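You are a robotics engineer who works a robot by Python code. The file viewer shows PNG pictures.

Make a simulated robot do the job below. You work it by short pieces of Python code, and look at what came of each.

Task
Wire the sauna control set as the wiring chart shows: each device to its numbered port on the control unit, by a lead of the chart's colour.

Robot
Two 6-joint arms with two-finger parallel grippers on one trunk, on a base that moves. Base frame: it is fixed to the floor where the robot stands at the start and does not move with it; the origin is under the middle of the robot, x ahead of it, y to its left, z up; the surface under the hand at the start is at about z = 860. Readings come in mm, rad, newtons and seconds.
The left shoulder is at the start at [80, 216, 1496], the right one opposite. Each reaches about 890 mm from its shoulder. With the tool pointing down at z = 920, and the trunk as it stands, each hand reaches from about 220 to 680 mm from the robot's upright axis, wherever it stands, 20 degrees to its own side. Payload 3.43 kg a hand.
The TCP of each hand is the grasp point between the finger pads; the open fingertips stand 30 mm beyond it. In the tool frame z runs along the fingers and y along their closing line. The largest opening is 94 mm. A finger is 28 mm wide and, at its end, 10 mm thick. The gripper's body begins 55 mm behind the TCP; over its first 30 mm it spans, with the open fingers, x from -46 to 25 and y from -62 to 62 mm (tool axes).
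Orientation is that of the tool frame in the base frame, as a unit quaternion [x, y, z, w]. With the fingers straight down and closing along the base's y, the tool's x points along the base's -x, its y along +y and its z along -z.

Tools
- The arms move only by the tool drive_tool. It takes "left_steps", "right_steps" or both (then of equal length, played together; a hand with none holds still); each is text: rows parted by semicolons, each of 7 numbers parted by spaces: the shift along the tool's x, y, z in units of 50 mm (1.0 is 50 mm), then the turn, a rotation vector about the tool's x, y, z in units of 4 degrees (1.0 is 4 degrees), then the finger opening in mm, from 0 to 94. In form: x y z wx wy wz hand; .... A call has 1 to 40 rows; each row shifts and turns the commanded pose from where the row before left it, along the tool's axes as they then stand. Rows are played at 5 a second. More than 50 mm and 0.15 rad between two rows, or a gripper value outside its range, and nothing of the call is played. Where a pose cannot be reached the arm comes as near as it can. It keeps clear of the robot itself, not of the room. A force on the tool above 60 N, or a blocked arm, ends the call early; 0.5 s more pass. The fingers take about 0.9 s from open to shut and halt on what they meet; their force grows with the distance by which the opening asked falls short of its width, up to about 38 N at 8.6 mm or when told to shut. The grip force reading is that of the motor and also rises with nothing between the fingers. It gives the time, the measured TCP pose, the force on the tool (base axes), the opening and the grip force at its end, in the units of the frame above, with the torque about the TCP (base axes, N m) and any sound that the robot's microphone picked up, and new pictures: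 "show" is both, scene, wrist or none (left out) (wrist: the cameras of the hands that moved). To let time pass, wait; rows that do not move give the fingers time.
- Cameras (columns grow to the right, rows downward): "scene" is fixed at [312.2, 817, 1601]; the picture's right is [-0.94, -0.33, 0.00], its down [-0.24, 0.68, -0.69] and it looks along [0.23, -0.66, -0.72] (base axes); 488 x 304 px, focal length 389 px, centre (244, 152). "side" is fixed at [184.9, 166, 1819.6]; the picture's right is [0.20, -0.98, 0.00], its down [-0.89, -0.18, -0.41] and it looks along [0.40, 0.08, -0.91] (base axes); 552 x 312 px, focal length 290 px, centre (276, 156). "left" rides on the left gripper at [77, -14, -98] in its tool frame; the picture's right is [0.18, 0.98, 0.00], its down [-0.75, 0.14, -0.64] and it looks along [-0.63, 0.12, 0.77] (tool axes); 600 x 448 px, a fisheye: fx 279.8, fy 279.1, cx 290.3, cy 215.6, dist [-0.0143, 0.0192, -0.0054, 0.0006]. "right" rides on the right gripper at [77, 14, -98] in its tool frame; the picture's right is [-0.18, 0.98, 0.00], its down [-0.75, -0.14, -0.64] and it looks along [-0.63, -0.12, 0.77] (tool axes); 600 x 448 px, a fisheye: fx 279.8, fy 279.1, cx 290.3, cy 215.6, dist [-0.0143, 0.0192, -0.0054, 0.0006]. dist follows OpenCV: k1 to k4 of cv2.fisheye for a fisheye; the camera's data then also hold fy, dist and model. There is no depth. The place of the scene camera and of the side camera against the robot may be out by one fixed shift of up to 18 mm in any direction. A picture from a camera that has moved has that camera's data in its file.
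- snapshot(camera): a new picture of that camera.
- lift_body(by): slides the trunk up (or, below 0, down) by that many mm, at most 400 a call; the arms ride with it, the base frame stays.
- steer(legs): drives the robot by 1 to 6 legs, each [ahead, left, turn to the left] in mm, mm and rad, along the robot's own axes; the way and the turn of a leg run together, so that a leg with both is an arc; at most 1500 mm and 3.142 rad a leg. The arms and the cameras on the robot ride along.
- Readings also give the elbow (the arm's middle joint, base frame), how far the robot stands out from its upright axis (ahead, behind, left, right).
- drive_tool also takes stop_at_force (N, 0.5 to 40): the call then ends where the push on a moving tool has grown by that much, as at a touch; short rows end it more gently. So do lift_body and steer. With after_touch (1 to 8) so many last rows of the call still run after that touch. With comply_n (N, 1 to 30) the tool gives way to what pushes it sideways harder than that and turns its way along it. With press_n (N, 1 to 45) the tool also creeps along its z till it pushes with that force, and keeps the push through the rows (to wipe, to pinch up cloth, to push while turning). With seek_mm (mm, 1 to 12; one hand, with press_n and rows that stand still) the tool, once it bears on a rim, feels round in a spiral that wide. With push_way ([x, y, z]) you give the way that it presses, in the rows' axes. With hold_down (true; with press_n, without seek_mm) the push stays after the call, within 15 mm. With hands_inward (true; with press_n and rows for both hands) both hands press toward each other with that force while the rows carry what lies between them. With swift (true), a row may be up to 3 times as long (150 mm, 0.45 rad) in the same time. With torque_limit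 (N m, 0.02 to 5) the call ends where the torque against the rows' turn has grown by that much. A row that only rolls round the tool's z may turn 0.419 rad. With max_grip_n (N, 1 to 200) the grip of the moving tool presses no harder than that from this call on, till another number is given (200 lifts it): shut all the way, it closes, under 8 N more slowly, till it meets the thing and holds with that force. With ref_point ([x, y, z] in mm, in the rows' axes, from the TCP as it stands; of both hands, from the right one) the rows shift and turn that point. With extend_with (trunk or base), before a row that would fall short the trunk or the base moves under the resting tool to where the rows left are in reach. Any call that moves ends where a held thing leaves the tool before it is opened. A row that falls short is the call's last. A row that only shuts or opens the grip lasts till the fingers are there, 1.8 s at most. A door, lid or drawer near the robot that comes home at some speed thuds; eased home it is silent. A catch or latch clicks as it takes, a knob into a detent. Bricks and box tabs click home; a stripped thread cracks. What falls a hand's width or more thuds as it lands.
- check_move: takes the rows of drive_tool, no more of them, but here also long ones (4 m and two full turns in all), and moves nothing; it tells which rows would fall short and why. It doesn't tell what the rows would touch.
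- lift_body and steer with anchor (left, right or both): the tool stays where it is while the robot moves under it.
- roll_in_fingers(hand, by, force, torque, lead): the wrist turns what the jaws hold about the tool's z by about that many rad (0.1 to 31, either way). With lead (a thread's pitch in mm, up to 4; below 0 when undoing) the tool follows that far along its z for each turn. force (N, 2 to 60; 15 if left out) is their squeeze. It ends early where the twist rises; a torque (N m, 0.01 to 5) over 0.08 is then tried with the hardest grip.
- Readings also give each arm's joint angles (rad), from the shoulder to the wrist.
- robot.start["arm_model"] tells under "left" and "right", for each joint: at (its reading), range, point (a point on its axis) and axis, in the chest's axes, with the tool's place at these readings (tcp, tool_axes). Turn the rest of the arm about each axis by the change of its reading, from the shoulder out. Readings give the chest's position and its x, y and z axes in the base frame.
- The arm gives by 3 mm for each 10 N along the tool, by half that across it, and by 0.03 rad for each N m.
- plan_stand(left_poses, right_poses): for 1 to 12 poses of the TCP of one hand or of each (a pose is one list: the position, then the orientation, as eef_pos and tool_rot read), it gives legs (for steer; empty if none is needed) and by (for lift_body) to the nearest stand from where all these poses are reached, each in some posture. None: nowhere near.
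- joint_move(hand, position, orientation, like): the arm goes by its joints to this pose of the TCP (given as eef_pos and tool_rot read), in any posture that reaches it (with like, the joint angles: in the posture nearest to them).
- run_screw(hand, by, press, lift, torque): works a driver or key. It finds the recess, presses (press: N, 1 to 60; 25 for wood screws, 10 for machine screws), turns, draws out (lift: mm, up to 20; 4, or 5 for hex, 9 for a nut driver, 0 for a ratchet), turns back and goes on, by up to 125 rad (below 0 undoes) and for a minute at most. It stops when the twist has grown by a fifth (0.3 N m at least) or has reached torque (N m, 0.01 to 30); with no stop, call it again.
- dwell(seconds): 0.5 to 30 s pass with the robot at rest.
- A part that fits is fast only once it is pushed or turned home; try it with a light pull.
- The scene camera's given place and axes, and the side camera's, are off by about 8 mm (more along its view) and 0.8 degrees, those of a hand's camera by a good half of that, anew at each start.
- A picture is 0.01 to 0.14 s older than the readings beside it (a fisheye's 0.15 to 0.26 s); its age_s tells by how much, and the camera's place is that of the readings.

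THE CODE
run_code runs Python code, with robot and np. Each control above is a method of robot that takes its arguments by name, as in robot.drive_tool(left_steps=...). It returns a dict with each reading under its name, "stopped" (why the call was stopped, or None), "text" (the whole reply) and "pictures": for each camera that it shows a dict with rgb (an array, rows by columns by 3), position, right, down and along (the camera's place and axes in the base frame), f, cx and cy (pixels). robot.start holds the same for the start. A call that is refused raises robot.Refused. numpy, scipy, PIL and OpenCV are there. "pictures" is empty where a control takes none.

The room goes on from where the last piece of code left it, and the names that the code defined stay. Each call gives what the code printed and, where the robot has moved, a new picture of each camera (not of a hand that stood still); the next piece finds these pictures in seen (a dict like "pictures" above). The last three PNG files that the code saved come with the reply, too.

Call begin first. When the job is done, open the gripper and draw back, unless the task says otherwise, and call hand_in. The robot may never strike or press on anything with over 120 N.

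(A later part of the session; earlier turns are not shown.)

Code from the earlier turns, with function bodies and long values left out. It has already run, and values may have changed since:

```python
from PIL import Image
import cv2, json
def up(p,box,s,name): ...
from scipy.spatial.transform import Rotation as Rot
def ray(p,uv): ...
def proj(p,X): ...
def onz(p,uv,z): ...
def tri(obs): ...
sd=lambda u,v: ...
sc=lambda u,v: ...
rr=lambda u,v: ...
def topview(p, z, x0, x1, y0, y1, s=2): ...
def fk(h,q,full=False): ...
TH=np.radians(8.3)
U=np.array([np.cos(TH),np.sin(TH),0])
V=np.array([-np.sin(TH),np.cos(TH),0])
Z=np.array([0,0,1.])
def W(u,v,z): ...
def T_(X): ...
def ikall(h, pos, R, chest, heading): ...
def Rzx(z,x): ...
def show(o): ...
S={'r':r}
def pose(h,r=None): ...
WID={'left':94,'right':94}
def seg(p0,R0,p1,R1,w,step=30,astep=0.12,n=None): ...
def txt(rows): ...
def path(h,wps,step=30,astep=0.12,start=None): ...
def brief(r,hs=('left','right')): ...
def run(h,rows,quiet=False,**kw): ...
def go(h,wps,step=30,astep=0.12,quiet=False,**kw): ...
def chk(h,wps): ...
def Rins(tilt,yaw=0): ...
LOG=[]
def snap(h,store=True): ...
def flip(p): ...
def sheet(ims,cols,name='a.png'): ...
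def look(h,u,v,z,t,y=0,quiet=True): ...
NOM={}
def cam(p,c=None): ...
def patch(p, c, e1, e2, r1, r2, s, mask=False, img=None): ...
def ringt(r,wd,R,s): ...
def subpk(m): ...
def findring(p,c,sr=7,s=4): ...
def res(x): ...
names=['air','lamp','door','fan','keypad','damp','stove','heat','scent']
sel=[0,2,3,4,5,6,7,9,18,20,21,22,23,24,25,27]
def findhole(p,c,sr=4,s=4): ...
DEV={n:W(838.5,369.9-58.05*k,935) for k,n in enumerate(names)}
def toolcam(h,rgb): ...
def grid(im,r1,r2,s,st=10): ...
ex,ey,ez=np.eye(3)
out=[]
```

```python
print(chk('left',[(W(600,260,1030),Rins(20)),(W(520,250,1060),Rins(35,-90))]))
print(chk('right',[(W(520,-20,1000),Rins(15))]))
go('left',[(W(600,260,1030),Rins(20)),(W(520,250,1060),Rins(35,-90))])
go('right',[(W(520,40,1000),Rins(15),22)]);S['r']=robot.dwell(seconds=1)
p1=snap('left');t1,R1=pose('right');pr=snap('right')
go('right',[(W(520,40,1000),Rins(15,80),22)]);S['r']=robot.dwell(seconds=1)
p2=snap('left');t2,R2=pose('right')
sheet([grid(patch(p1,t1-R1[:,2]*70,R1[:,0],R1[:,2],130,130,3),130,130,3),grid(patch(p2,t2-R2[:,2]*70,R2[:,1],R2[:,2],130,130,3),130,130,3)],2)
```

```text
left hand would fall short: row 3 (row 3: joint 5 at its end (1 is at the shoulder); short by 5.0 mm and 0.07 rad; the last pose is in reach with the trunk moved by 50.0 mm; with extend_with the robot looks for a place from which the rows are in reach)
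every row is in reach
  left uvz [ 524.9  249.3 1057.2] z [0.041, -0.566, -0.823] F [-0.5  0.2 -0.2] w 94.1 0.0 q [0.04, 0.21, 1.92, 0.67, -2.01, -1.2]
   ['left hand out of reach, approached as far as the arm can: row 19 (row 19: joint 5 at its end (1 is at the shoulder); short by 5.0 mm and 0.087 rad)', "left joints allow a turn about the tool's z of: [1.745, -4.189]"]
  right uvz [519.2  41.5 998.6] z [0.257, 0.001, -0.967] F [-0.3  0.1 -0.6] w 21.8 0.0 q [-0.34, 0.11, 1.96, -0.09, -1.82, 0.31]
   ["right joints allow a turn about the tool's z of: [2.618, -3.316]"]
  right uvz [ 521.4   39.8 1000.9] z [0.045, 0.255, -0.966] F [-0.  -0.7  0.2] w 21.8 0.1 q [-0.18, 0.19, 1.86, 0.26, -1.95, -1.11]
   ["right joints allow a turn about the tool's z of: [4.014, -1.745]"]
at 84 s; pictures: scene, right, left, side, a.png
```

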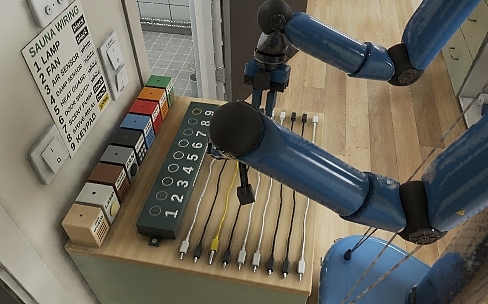

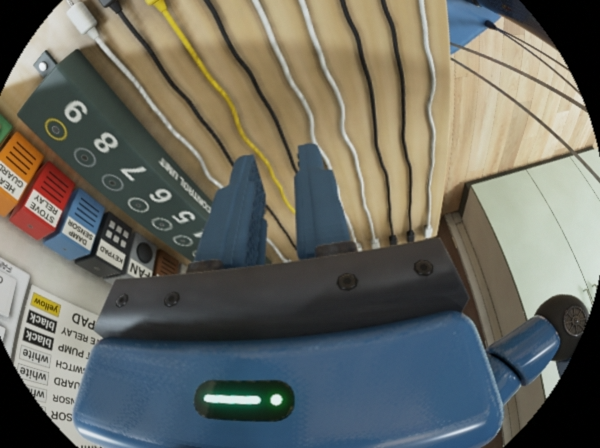

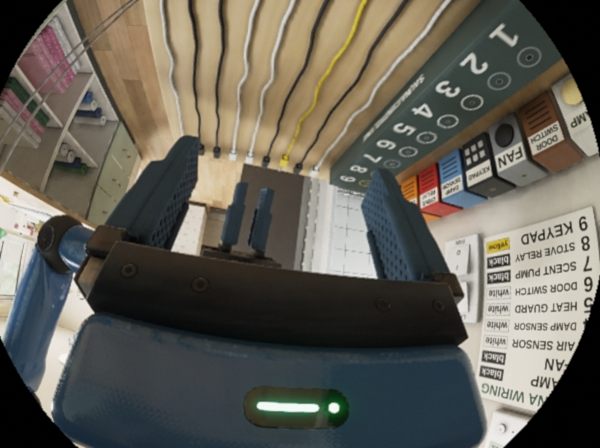

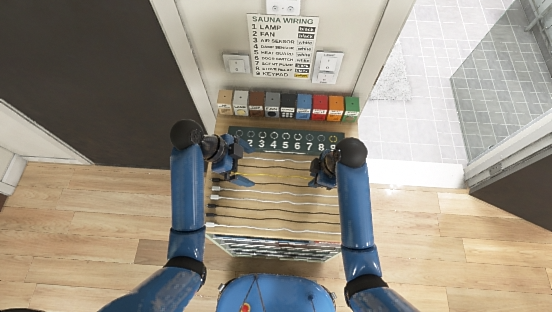

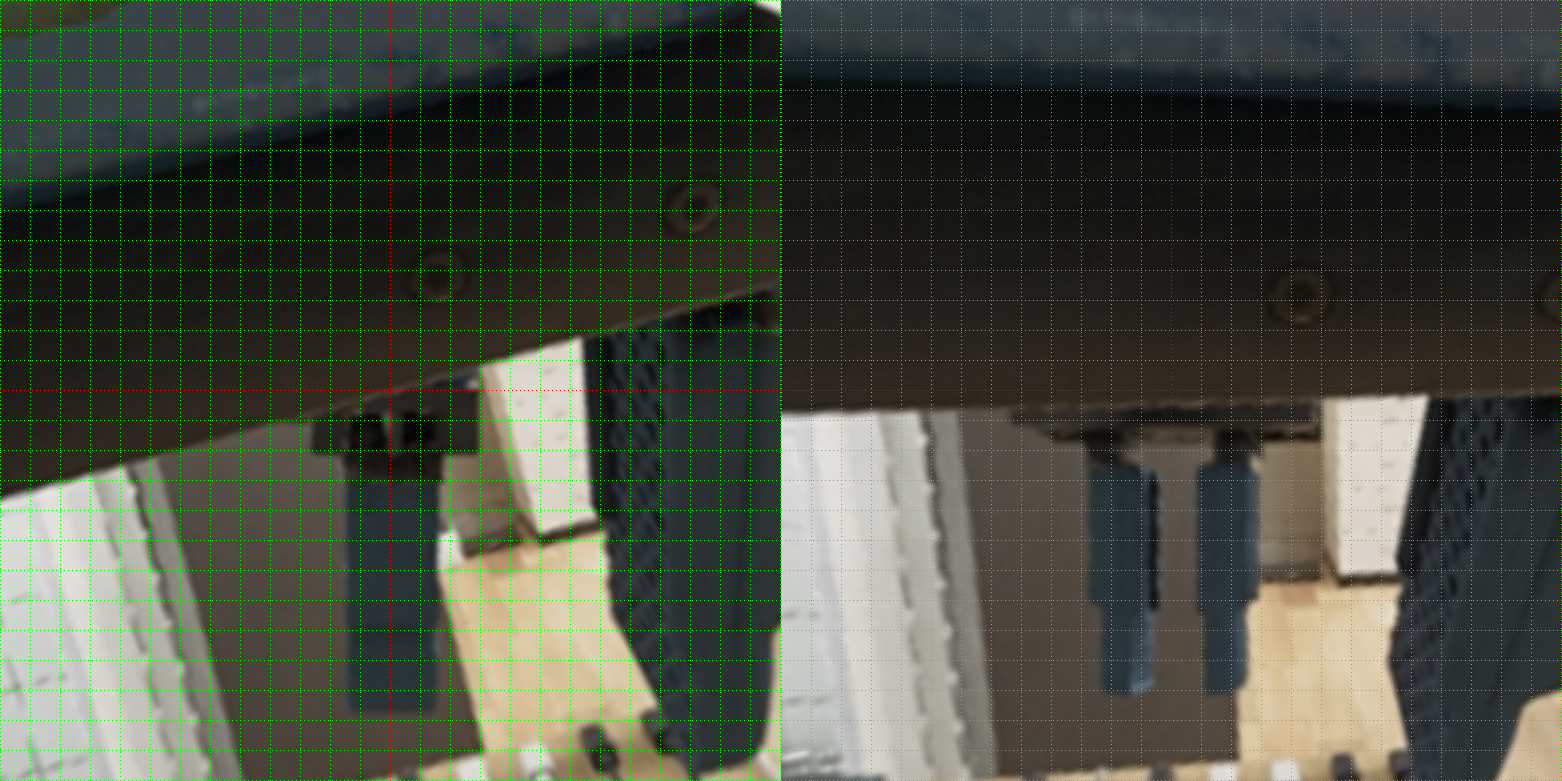

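```python
def Rpick(a,e):
    e=np.radians(e);return Rzx(a*np.cos(e)-Z*np.sin(e),a*np.sin(e)+Z*np.cos(e))
def graspTCP(F,a,e,a1=None):
    # F: centre of the body's front face (x,y used); low fingertip corner on the table
    if a1 is None: a1=-4.5-27*np.sin(np.radians(e))
    R=Rpick(a,e);C=np.array([F[0],F[1],860.])+a*a1
    return C-30*R[:,2]+13.5*R[:,0],R
PIN={'W':14,'B':9.5,'Y':30}
COL='WBYBWWBBW'
def plug0(k,side):
    s=1 if side=='left' else -1
    return W(630.7-30.3*k,137.2+s*(253-PIN[COL[k]]),866.5),V*s
PARK={'left':(W(500,470,1010),Rins(35)),'right':(W(500,-196,1010),Rins(35))}
def gook(h,wps,**kw):
    t=chk(h,wps)
    if 'every row' not in t: raise RuntimeError(t)
    return go(h,wps,**kw)
gook('right',[PARK['right']])
go('left',[(W(560,300,1010),Rins(35,-30),20)])
F,a=plug0(1,'left');p,R=graspTCP(F,a,35)
print(T_(p));print(chk('left',[(p+Z*60,R),(p,R)]))
ch=np.array(S['r']['chest position'])
for dz in(0,-40,-80): print(dz,show(ikall('left',p,R,ch+Z*dz,TH)),'||',show(ikall('left',p+Z*60,R,ch+Z*dz,TH)))
```

```text
right uvz [ 500.1 -196.8 1010.6] z [0.576, 0.004, -0.818] F [0.2 0.2 0.6] w 21.8 0.0 q [0.4, -0.13, 2.16, 0.23, -1.46, -0.36]
   ["right joints allow a turn about the tool's z of: [3.316, -2.618]"]
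  left uvz [ 560.2  299.5 1008.3] z [0.495, -0.289, -0.819] F [-0.  -0.2 -0.2] w 20.4 0.0 q [0.03, 0.01, 2.0, 0.31, -1.49, -0.5]
   ["left joints allow a turn about the tool's z of: [2.443, -3.491]"]
[600.4 343.9 888.3]
every row is in reach
0 -0.34 0.59 0.61 -0.88 -1.62 -1.08 m=0.39 | -0.34 0.59 0.61 2.26 1.62 2.07 m=0.39 || -0.34 0.49 0.99 -0.91 -1.79 -1.29 m=0.22 | -0.34 0.49 0.99 2.23 1.79 1.85 m=0.22
-40 -0.34 0.51 0.89 -0.90 -1.74 -1.23 m=0.27 | -0.34 0.51 0.89 2.24 1.74 1.91 m=0.27 || -0.34 0.47 1.15 -0.94 -1.87 -1.41 m=0.13 | -0.34 0.47 1.15 2.20 1.87 1.73 m=0.13
-80 -0.34 0.47 1.07 -0.93 -1.83 -1.35 m=0.17 | -0.34 0.47 1.07 2.21 1.83 1.79 m=0.17 || -0.34 0.47 1.28 -0.98 -1.95 -1.52 m=0.06 | -0.34 0.47 1.28 2.16 1.95 1.62 m=0.06
at 89 s; pictures: scene, right, left, side
```

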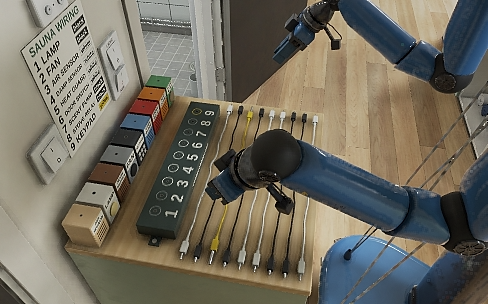

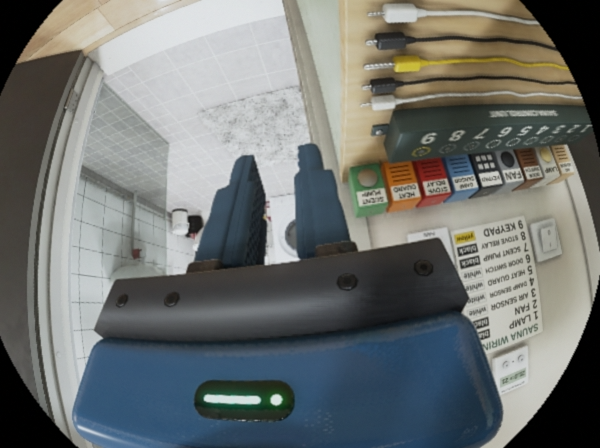

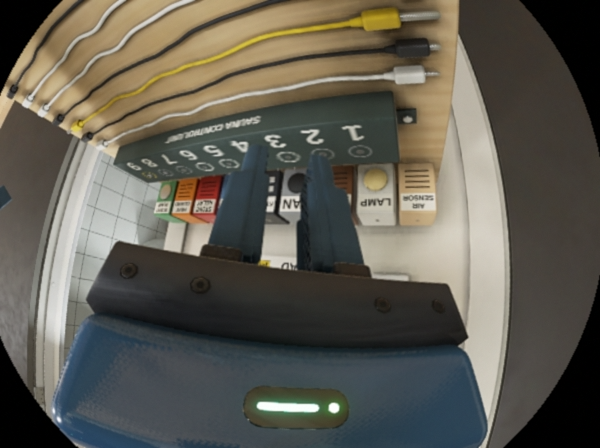

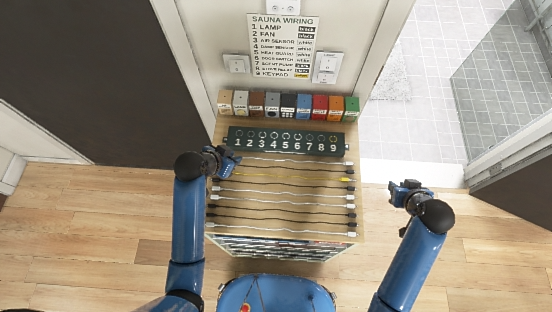

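```python
gook('left',[(p+Z*70,R)]);gook('left',[(p+Z*25,R)],step=15);S['r']=robot.dwell(seconds=.6)
q=snap('left',False)
def crop(p,c,rw,rh,s):
    M=np.array([[-1/s,0,c[0]+rw],[0,-1/s,c[1]+rh]],np.float32)
    return cv2.warpAffine(p['rgb'],M,(int(2*rw*s),int(2*rh*s)),flags=cv2.INTER_CUBIC|cv2.WARP_INVERSE_MAP)
def plugview(q,F,a,z=866.5,r1=45,r2=40,s=8):
    # columns along a, rows along -(Z x a)
    n=np.cross(Z,a);c=np.array([F[0],F[1],z])
    return grid(patch(q,c,a,-n,r1,r2,s),r1,r2,s)
sheet([plugview(q,F,a),crop(q,(290,130),100,90,3.5)],2)
```

```text
left uvz [601.9 343.4 959.7] z [-0.0, 0.819, -0.574] F [-0.2  0.   0.7] w 20.4 0.1 q [-0.34, 0.48, 1.04, -0.92, -1.82, -1.33]
   ["left joints allow a turn about the tool's z of: [1.571, -4.189]"]
  left uvz [598.6 344.3 912. ] z [-0.001, 0.82, -0.572] F [0.3 0.4 0.6] w 20.4 0.1 q [-0.34, 0.52, 0.82, -0.89, -1.7, -1.18]
   ["left joints allow a turn about the tool's z of: [1.745, -4.189]"]
at 95 s; pictures: scene, left, side, a.png
```

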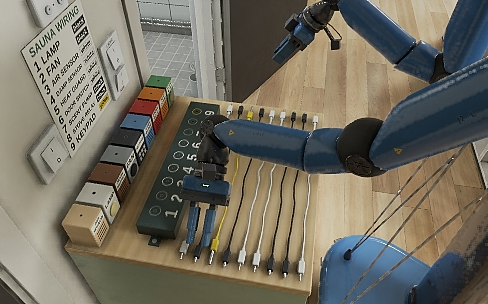

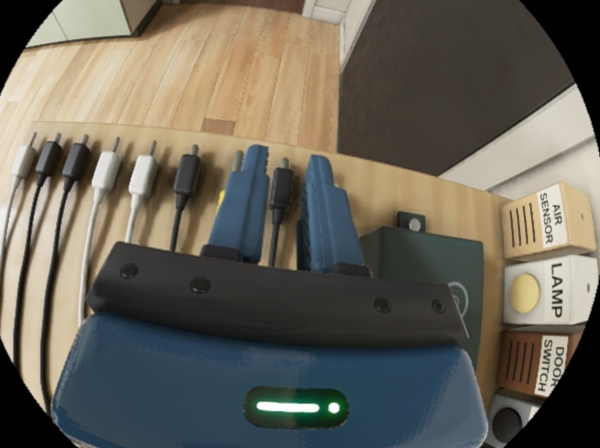

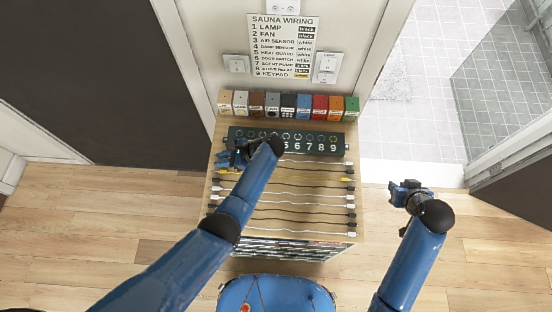

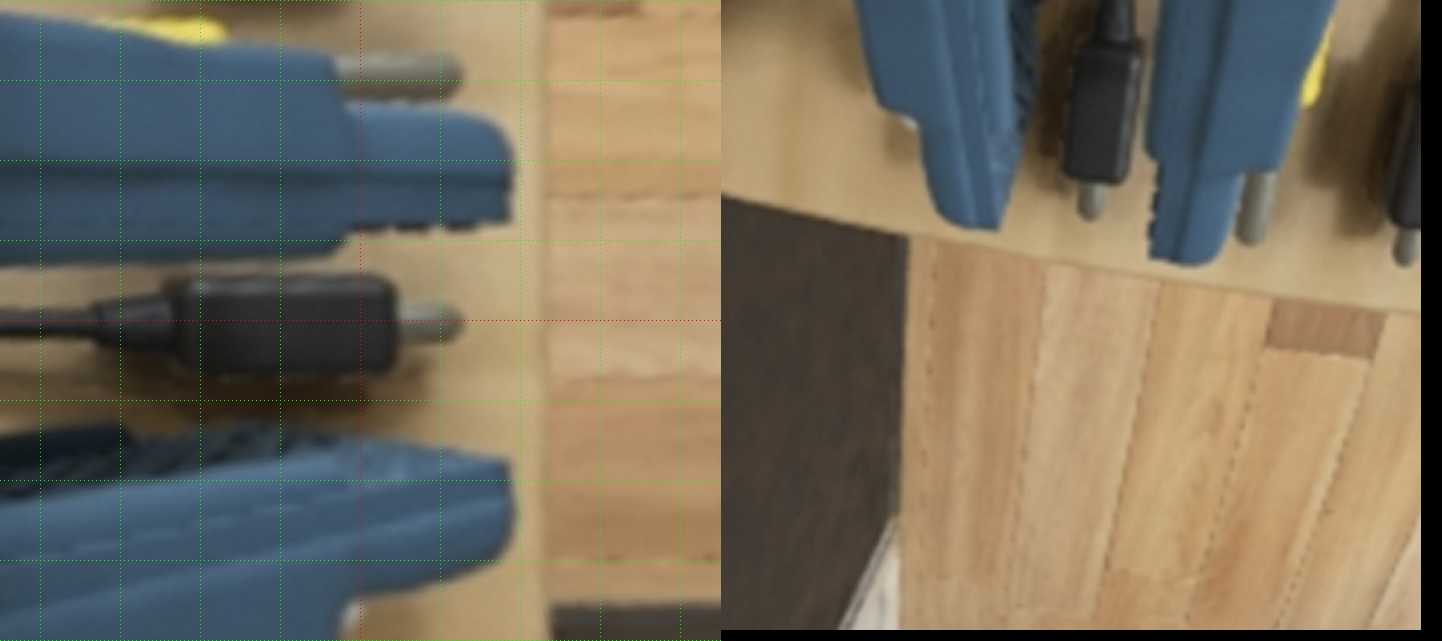

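```python
p=p+a*2
go('left',[(p+Z*12,R)],step=8)
r=go('left',[(p-Z*3,R)],step=2,stop_at_force=3)
S['r']=robot.dwell(seconds=.6);brief(S['r'],('left',))
q=snap('left',False)
t,Rr=pose('left');print('corner z',(t+30*Rr[:,2]-13.5*Rr[:,0])[2])
sheet([plugview(q,F,a),crop(q,(290,130),100,90,3.5)],2)
```

```text
left uvz [600.8 344.5 900.4] z [0.003, 0.821, -0.571] F [-0.7 -0.2  0.1] w 20.4 0.1 q [-0.34, 0.55, 0.73, -0.89, -1.66, -1.13]
   ["left joints allow a turn about the tool's z of: [1.745, -4.014]"]
  left uvz [599.8 346.9 888.5] z [0.003, 0.82, -0.572] F [-0.2 -0.1  0.8] w 20.3 0.2 q [-0.34, 0.58, 0.64, -0.89, -1.62, -1.09]
  STOPPED: stopped in row 8 (left hand): the force on the tool changed by as much as was asked; the commanded pose now lies on the row's line, as far along as the tool got
   ["left joints allow a turn about the tool's z of: [1.92, -4.014]", "stopped in row 8 (left hand): the force on the tool changed by as much as was asked; the commanded pose now lies on the row's line, as far along as the tool got"]
  left uvz [599.9 346.8 888.5] z [0.003, 0.82, -0.572] F [-0.8 -0.5  0.6] w 20.5 0.5 q [-0.34, 0.58, 0.64, -0.89, -1.62, -1.09]
corner z 860.2680300302341
at 98 s; pictures: scene, left, side, a.png
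```

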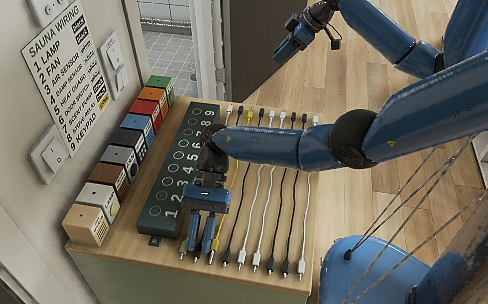

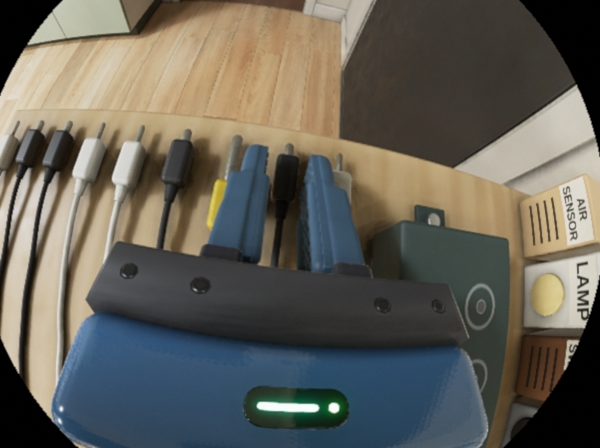

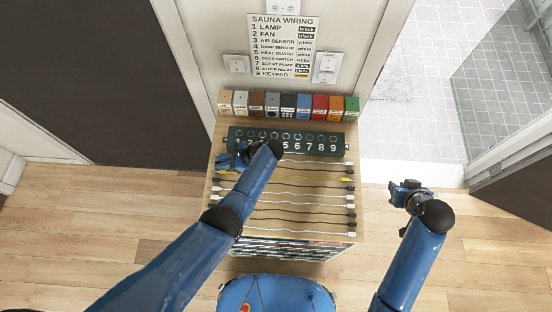

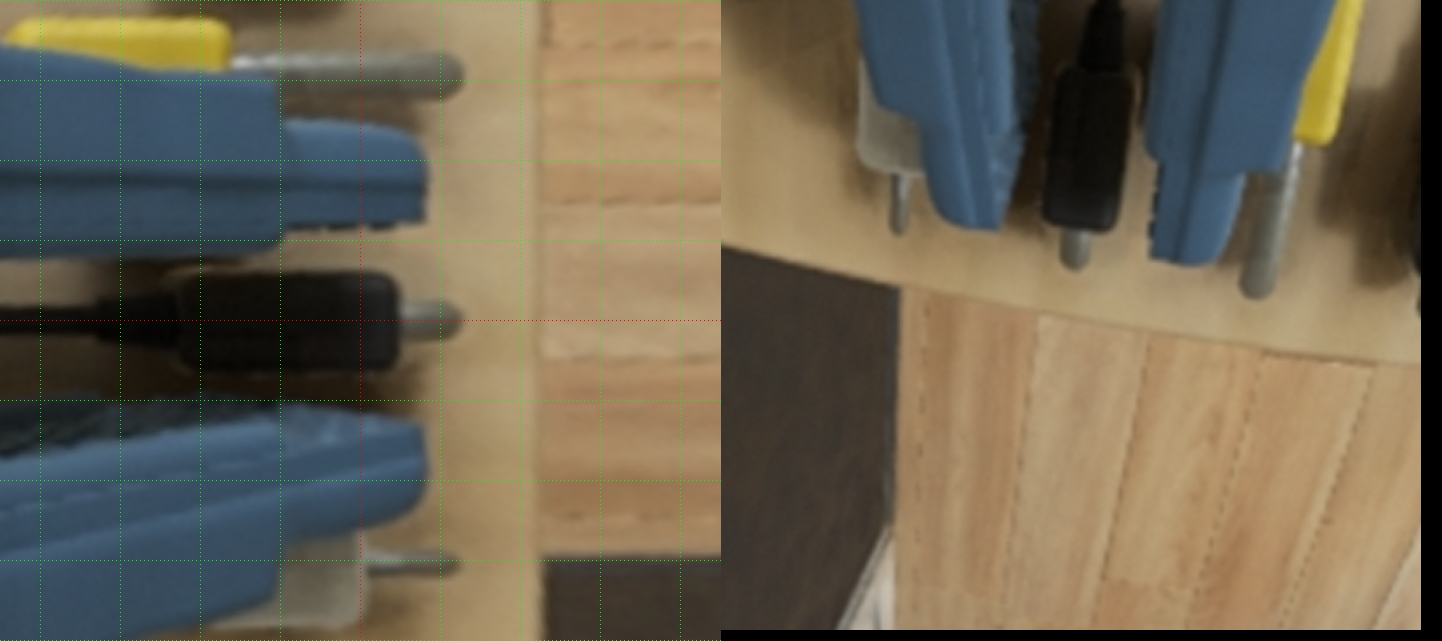

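```python
def shift(h,d,n=1,w=None,quiet=False,**kw):
    p,R=pose(h);w=WID[h] if w is None else w
    return run(h,seg(p,R,p+np.array(d,float),R,w,n=n),quiet,**kw)
def grip(h,w,n=1,quiet=False,**kw): return run(h,[[0,0,0,0,0,0,w]]*n,quiet,**kw)
shift('left',Z*0.4,quiet=True)
grip('left',0,2)
S['r']=robot.dwell(seconds=.6);brief(S['r'],('left',))
q0=snap('left',False);G0=pose('left')
shift('left',Z*25-V*6,n=4);S['r']=robot.dwell(seconds=.6)
q=snap('left',False)
sheet([crop(q0,(290,150),70,70,5),crop(q,(290,150),70,70,5)],2)
```

```text
left uvz [600.  345.9 889. ] z [0.001, 0.817, -0.577] F [-1.   0.7  1.2] w 11.8 38.3 q [-0.33, 0.58, 0.64, -0.88, -1.63, -1.09]
   ["left joints allow a turn about the tool's z of: [1.92, -4.014]"]
  left uvz [600.  345.9 889. ] z [0.001, 0.817, -0.577] F [-0.5  1.1  0.3] w 11.8 37.8 q [-0.33, 0.58, 0.64, -0.88, -1.63, -1.09]
  left uvz [599.6 340.3 914.8] z [-0.005, 0.816, -0.578] F [ 0.6  0.2 -1.2] w 11.8 37.6 q [-0.34, 0.53, 0.81, -0.89, -1.71, -1.17]
   ["left joints allow a turn about the tool's z of: [1.745, -4.189]"]
at 102 s; pictures: scene, left, side, a.png
```

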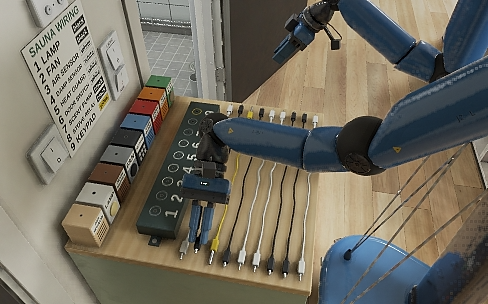

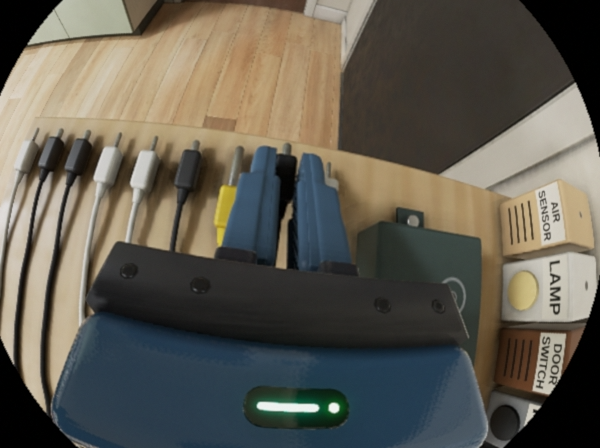

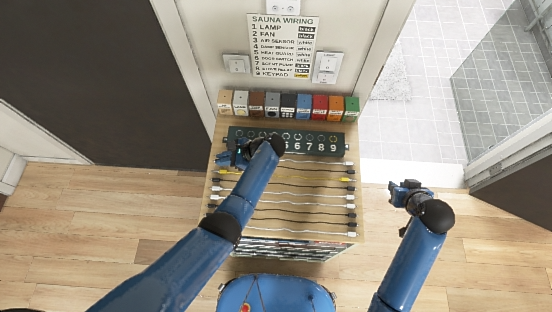

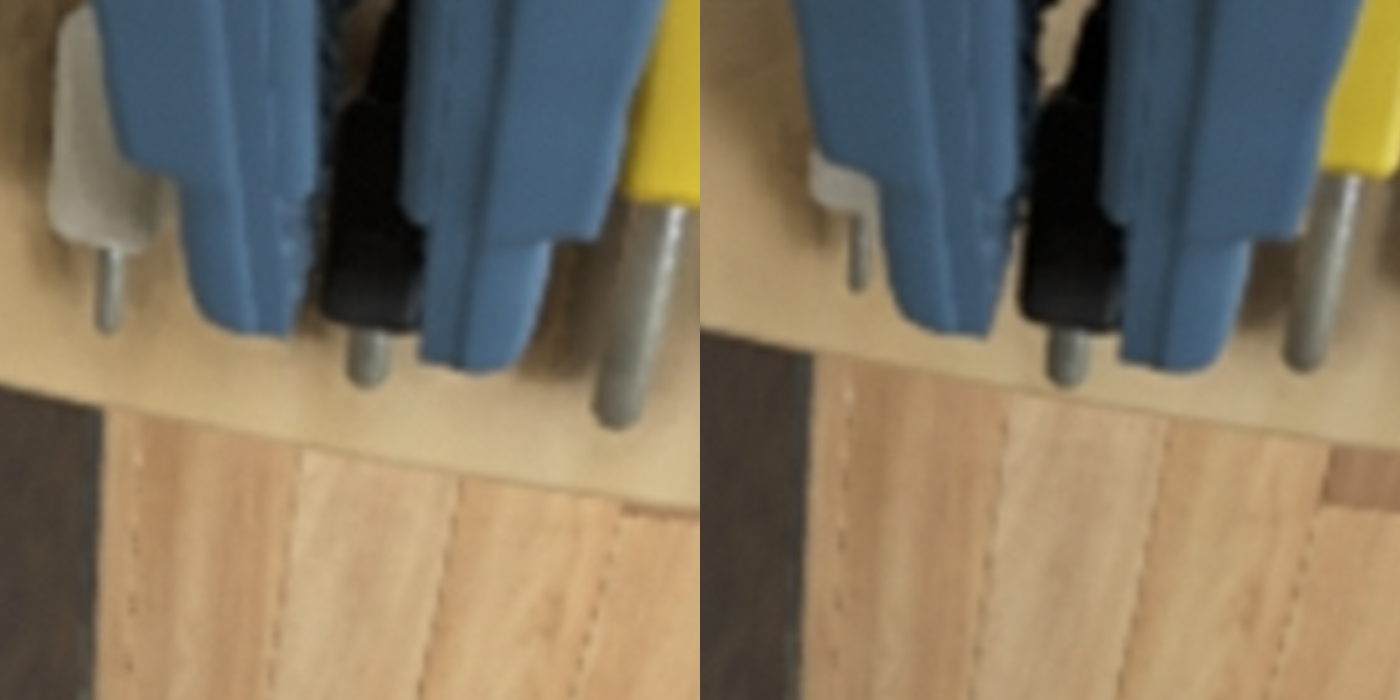

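```python
from scipy.spatial.transform import Slerp
TIP={}
TIP['left']=G0[1].T@(np.array([F[0],F[1],866.])+a*11.7-G0[0]);print(TIP)
def tipw(h):
    p,R=pose(h);return p+R@TIP[h]
def tipwps(h,wps,start=None):
    p,R=start or pose(h);t=p+R@TIP[h];out=[]
    for t1,R1 in wps:
        R1=R if R1 is None else R1
        rv=Rot.from_matrix(R.T@R1).as_rotvec();n=max(1,int(np.ceil(np.linalg.norm(rv)/.35)))
        for i in range(1,n+1):
            Ri=R@Rot.from_rotvec(rv*i/n).as_matrix();out.append((t+(t1-t)*i/n-Ri@TIP[h],Ri))
        t,R=t1,R1
    return out
def brief(r,hs=('left','right')):
    for h in hs:
        p,R=pose(h,r);print(' ',h,'tcp',T_(p),('tip %s'%T_(p+R@TIP[h])) if h in TIP else '','F',T_(np.array(r[h+'_wrist_force'])),'w',r[h+'_width'],r[h+'_gripper_force'],'q',np.round(r[h+'_joint angles'],2)[[0,1,3,4,5,6]].tolist(),'chest z',r['chest position'][2])
    exl=[l for l in r['text'].split('\n') if not l.startswith(('left_','right_','clock','trunk travel','robot x','stands out','chest ','at ','left joints allow','right joints allow'))]
    if exl: print('  >>',exl)
    elif r['stopped']: print('  STOPPED:',r['stopped'])
gook('left',tipwps('left',[(W(600,350,925),None),(W(600,250,920),Rins(35,-45))]),step=15,astep=.09)
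```

```text
{'left': array([ 8. ,  0.4, 51.2])}
  left tcp [583.4 265.5 965.8] tip [599.7 249.7 919.1] F [-0.  -0.2  0. ] w 11.8 37.6 q [0.0, 0.1, 1.77, 0.42, -1.42, -0.76] chest z 1435.8
at 107 s; pictures: scene, left, side
```

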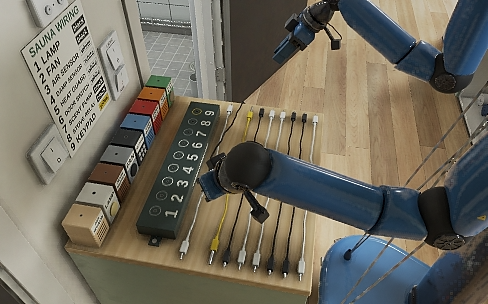

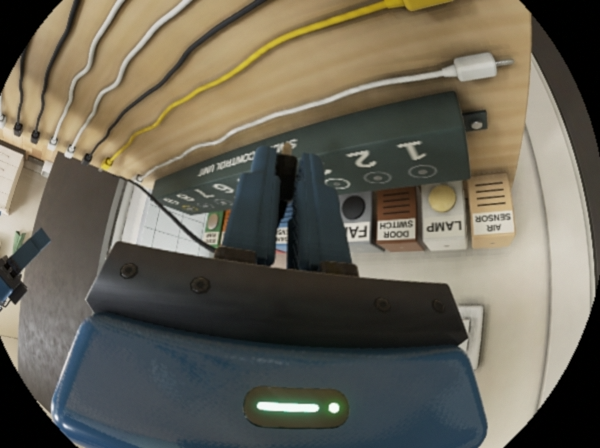

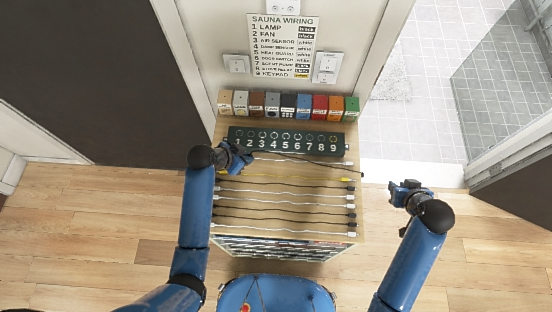

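```python
def zoom(p,box,s):
    im=Image.fromarray(p['rgb']).crop(box);return np.array(im.resize((int(im.width*s),int(im.height*s)),Image.LANCZOS))
def fixed(name='a.png'):
    a_=robot.snapshot(camera='scene')['pictures']['scene'];b_=robot.snapshot(camera='side')['pictures']['side']
    sheet([zoom(a_,(50,50,330,290),3.3),zoom(b_,(185,70,385,250),4.4)],2,name);return a_,b_
fixed()
q=snap('right',False);Image.fromarray(zoom(q,(300,0,600,220),3)[::-1,::-1]).save('b.png')
```

```text
at 107 s; pictures: a.png, b.png
```

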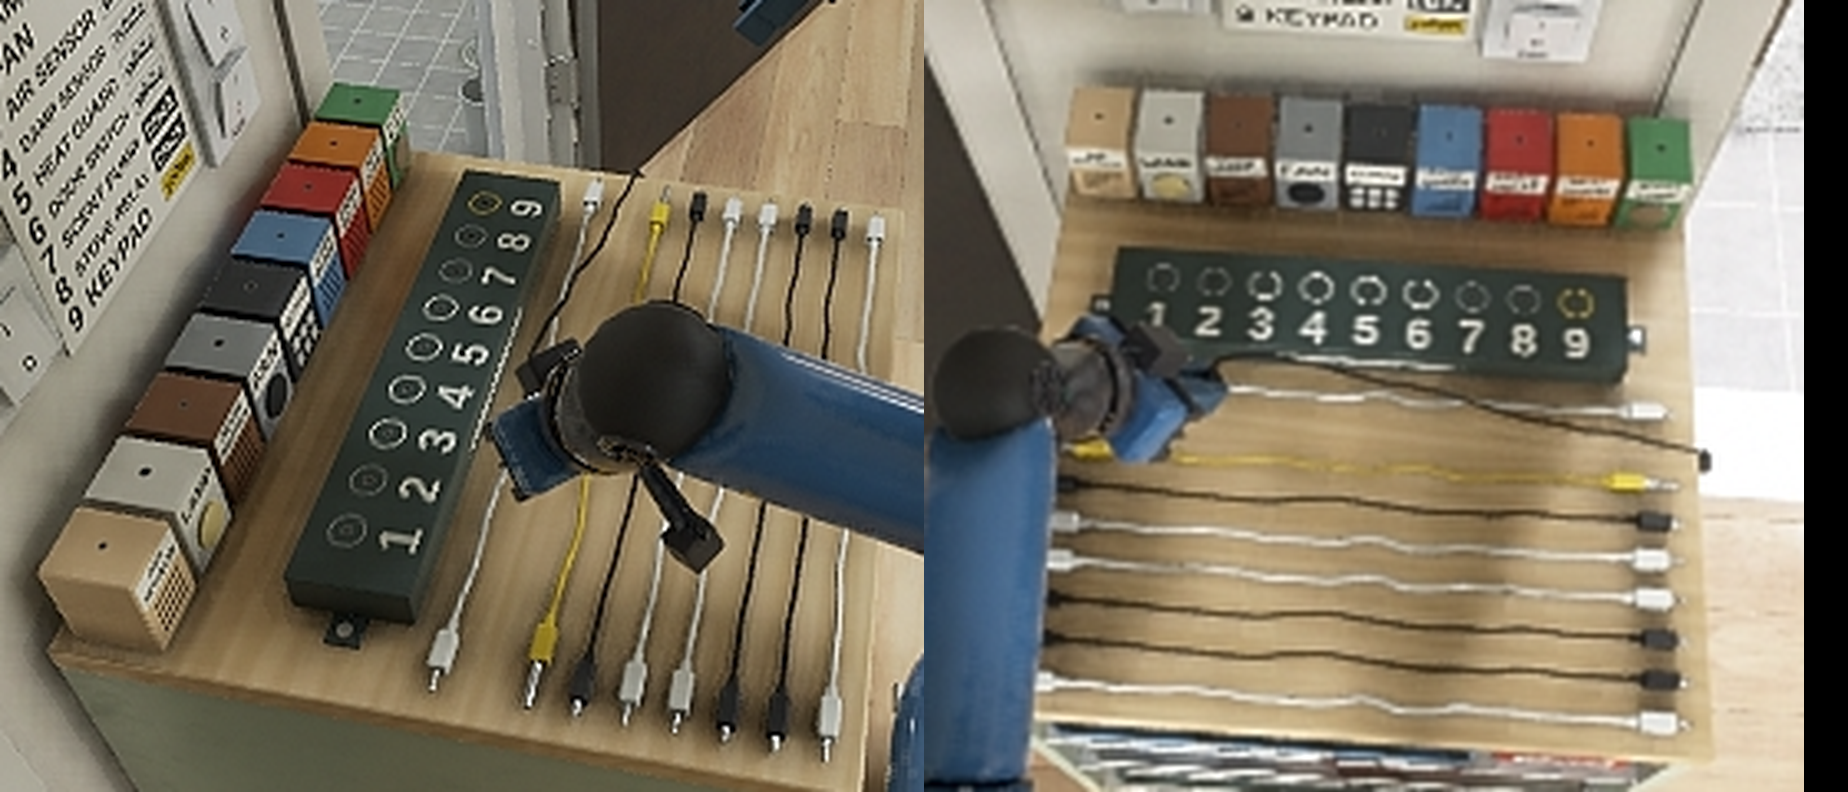

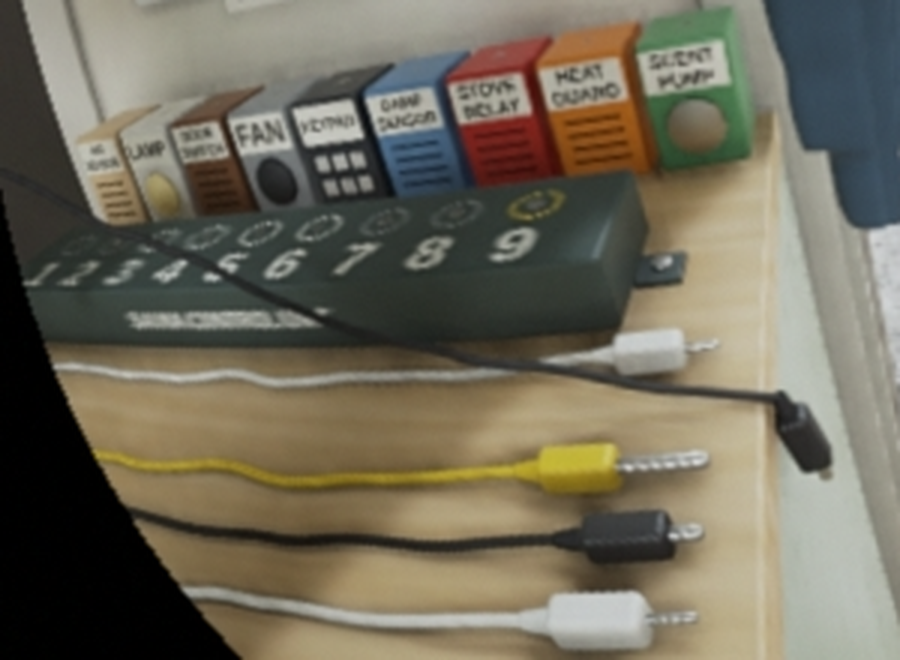

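```python
gook('left',tipwps('left',[(W(595,315,920),None)]),step=5)
S['r']=robot.dwell(seconds=.6)
fixed()
q=snap('right',False);Image.fromarray(zoom(q,(300,0,600,220),3)[::-1,::-1]).save('b.png')
```

```text
left tcp [580.  330.8 966. ] tip [596.2 315.  919.3] F [-0.6  1.  -1. ] w 11.8 38.2 q [0.17, 0.1, 1.77, 0.49, -1.5, -0.9] chest z 1435.8
at 111 s; pictures: scene, left, side, a.png, b.png
```

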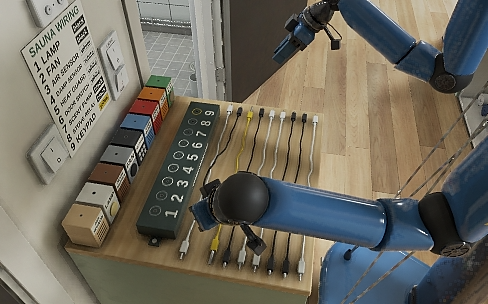

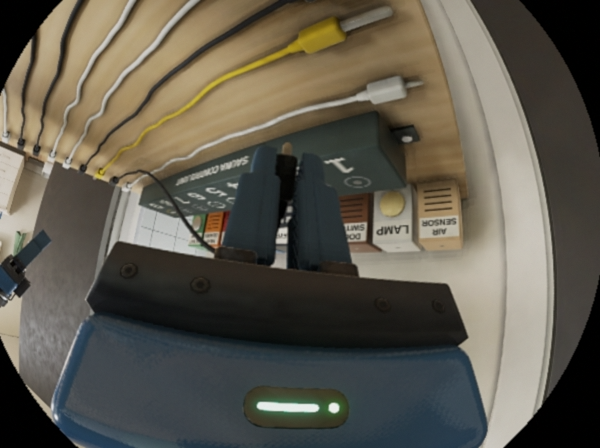

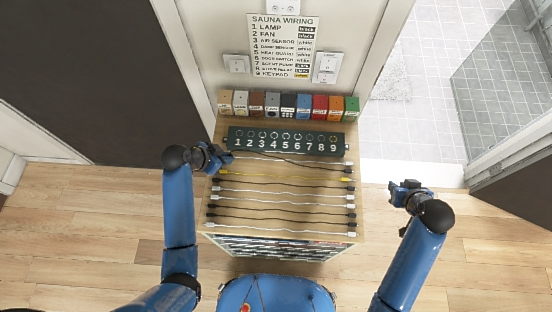

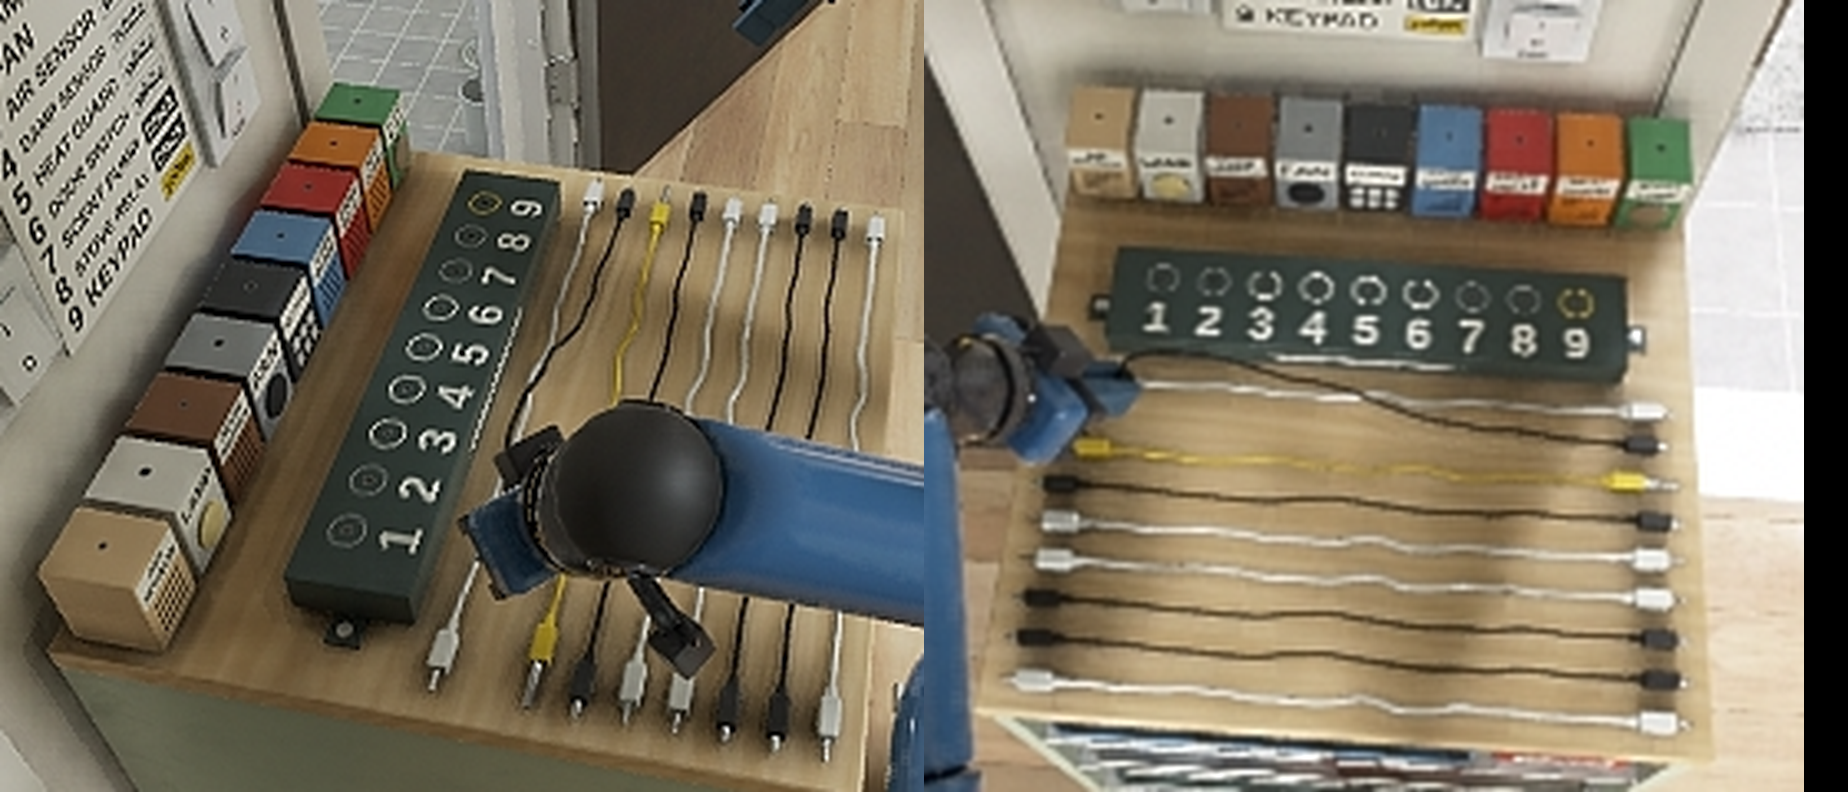

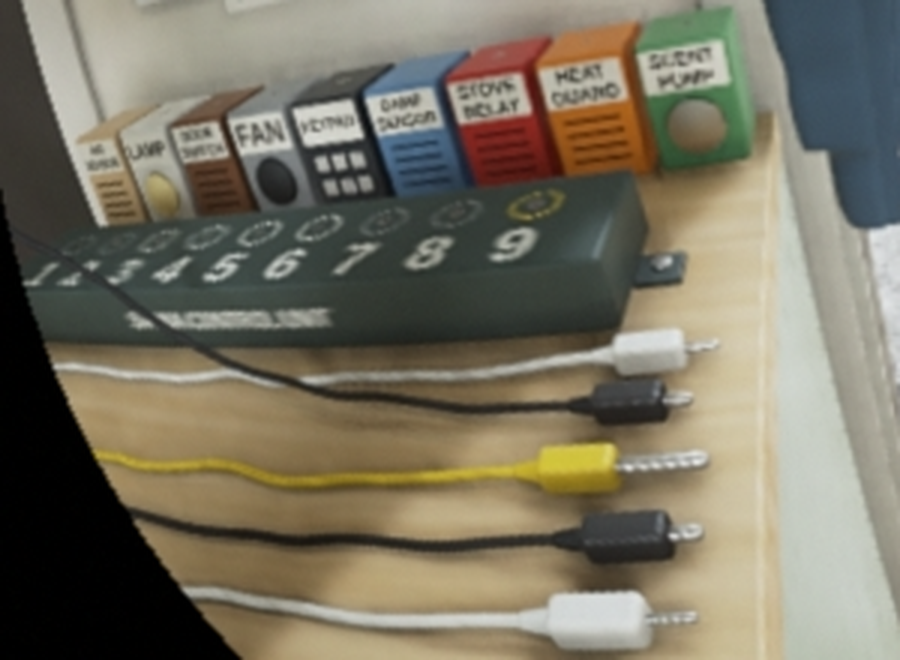

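```python
gook('left',tipwps('left',[(W(575,345,920),None)]),step=5)
F,a=plug0(1,'right');F=F+V*33+U*4;p,R=graspTCP(F,a,35)
gook('right',[(W(560,-80,1000),Rins(35,20),20),(p+Z*80,R),(p+Z*35,R)],step=20);S['r']=robot.dwell(seconds=.6)
q=snap('right',False)
sheet([plugview(q,F,a,868),crop(q,(290,130),100,90,3.5)],2)
```

```text
left tcp [557.  360.1 967.6] tip [573.2 344.3 920.9] F [ 0.6 -0.8 -0.4] w 11.8 38.0 q [0.26, 0.06, 1.82, 0.52, -1.55, -0.97] chest z 1435.8
  right tcp [604.7 -35.8 923.2]  F [-0.6  0.6  0.2] w 19.5 0.0 q [-0.42, 0.62, 0.69, -0.86, -1.74, -1.11] chest z 1435.8
at 119 s; pictures: scene, right, left, side, a.png
```

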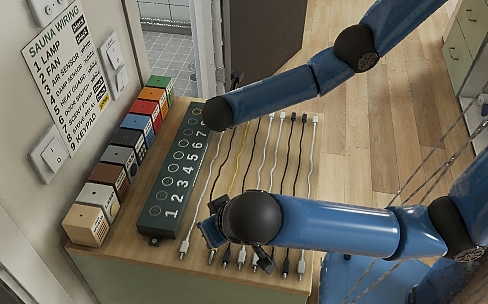

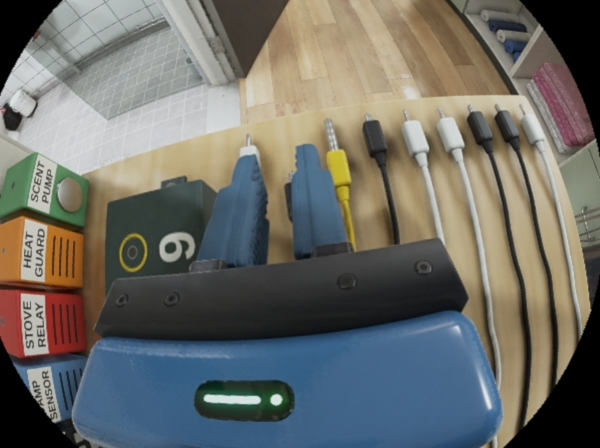

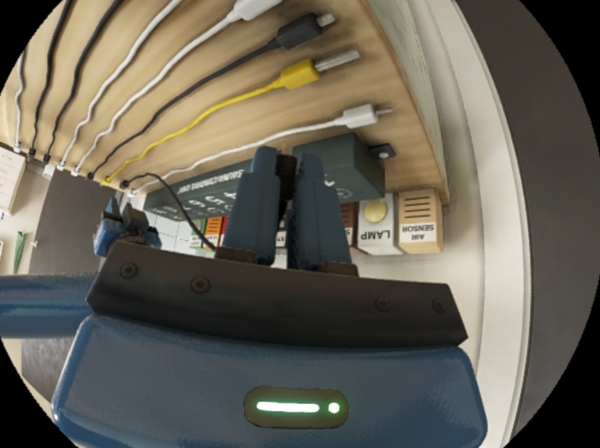

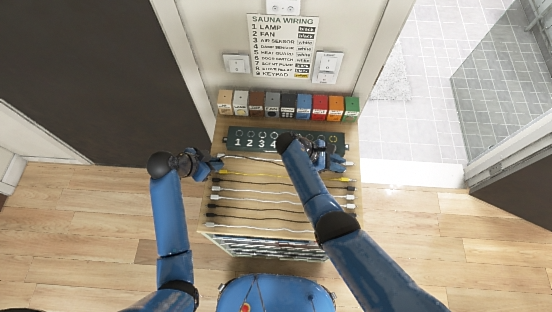

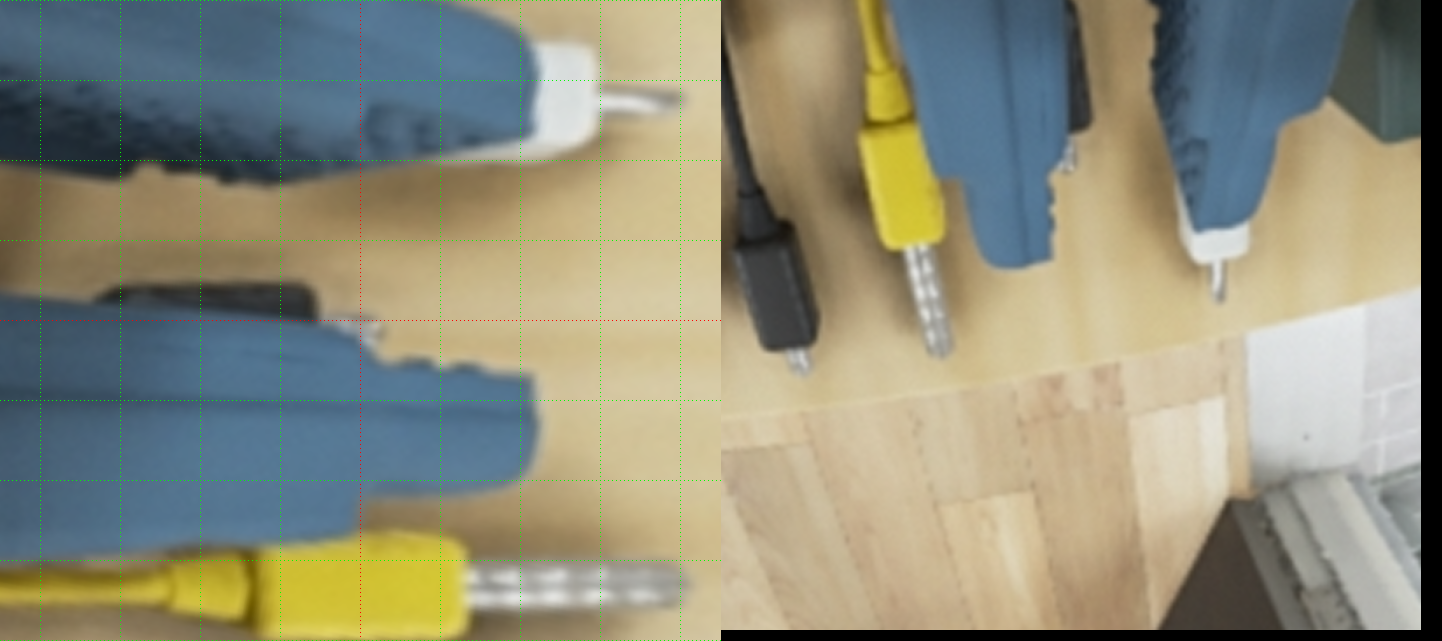

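```python
GR={}
def descend(h,F,a,e=35,w=20,pin=9.5,close=True):
    p,R=graspTCP(F,a,e)
    gook(h,[(p+Z*20,R,w)],step=10,quiet=True);grip(h,w,2,quiet=True)
    go(h,[(p+Z*6,R)],step=4,stop_at_force=4,quiet=True)
    if S['r']['stopped']: print('early touch');return False
    p0,R0=pose(h)
    r=run(h,seg(p0,R0,p0-Z*10,R0,w,n=10),True,stop_at_force=3)
    t,Rr=pose(h);cz=(t+30*Rr[:,2]-13.5*Rr[:,0])[2];print('corner z %.1f'%cz)
    if cz>863 or not r['stopped']: print('odd touch');return False
    shift(h,Z*0.4,quiet=True)
    if close: closeon(h,F,a,pin)
    return True
def closeon(h,F,a,pin):
    grip(h,0,2,quiet=True);S['r']=robot.dwell(seconds=.6)
    t,Rr=pose(h);GR[h]=dict(t=t,R=Rr,a=a,F=F,q=snap(h,False),pin=pin)
    TIP[h]=Rr.T@(np.array([F[0],F[1],866.])+a*pin-t);brief(S['r'],(h,));print('TIP',TIP[h])
F=F-a*6.5-U*1.3
ok=descend('right',F,a)
if ok:
    shift('right',Z*20,n=4);S['r']=robot.dwell(seconds=.6);q=snap('right',False)
    sheet([crop(GR['right']['q'],(280,150),70,70,5),crop(q,(280,150),70,70,5)],2)
```

```text
right tcp [600.  -31.6 888. ]  F [-0.3  0.1  1.2] w 19.5 0.2 q [-0.43, 0.8, 0.2, -0.84, -1.55, -0.87] chest z 1434.5
  >> ["stopped in row 10 (right hand): the force on the tool changed by as much as was asked; the commanded pose now lies on the row's line, as far along as the tool got"]
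corner z 859.8
  right tcp [599.6 -29.3 889.3] tip [603.1 -76.3 866. ] F [ 0.3  0.7 -0.1] w 11.9 37.7 q [-0.43, 0.76, 0.28, -0.84, -1.58, -0.91] chest z 1434.4
TIP [ 7.9 -3.6 51.9]
  right tcp [600.8 -30.  909. ] tip [604.3 -77.1 885.7] F [-0.5  0.4 -0.5] w 11.9 37.8 q [-0.43, 0.64, 0.61, -0.85, -1.71, -1.05] chest z 1434.4
at 128 s; pictures: scene, right, side, a.png
```

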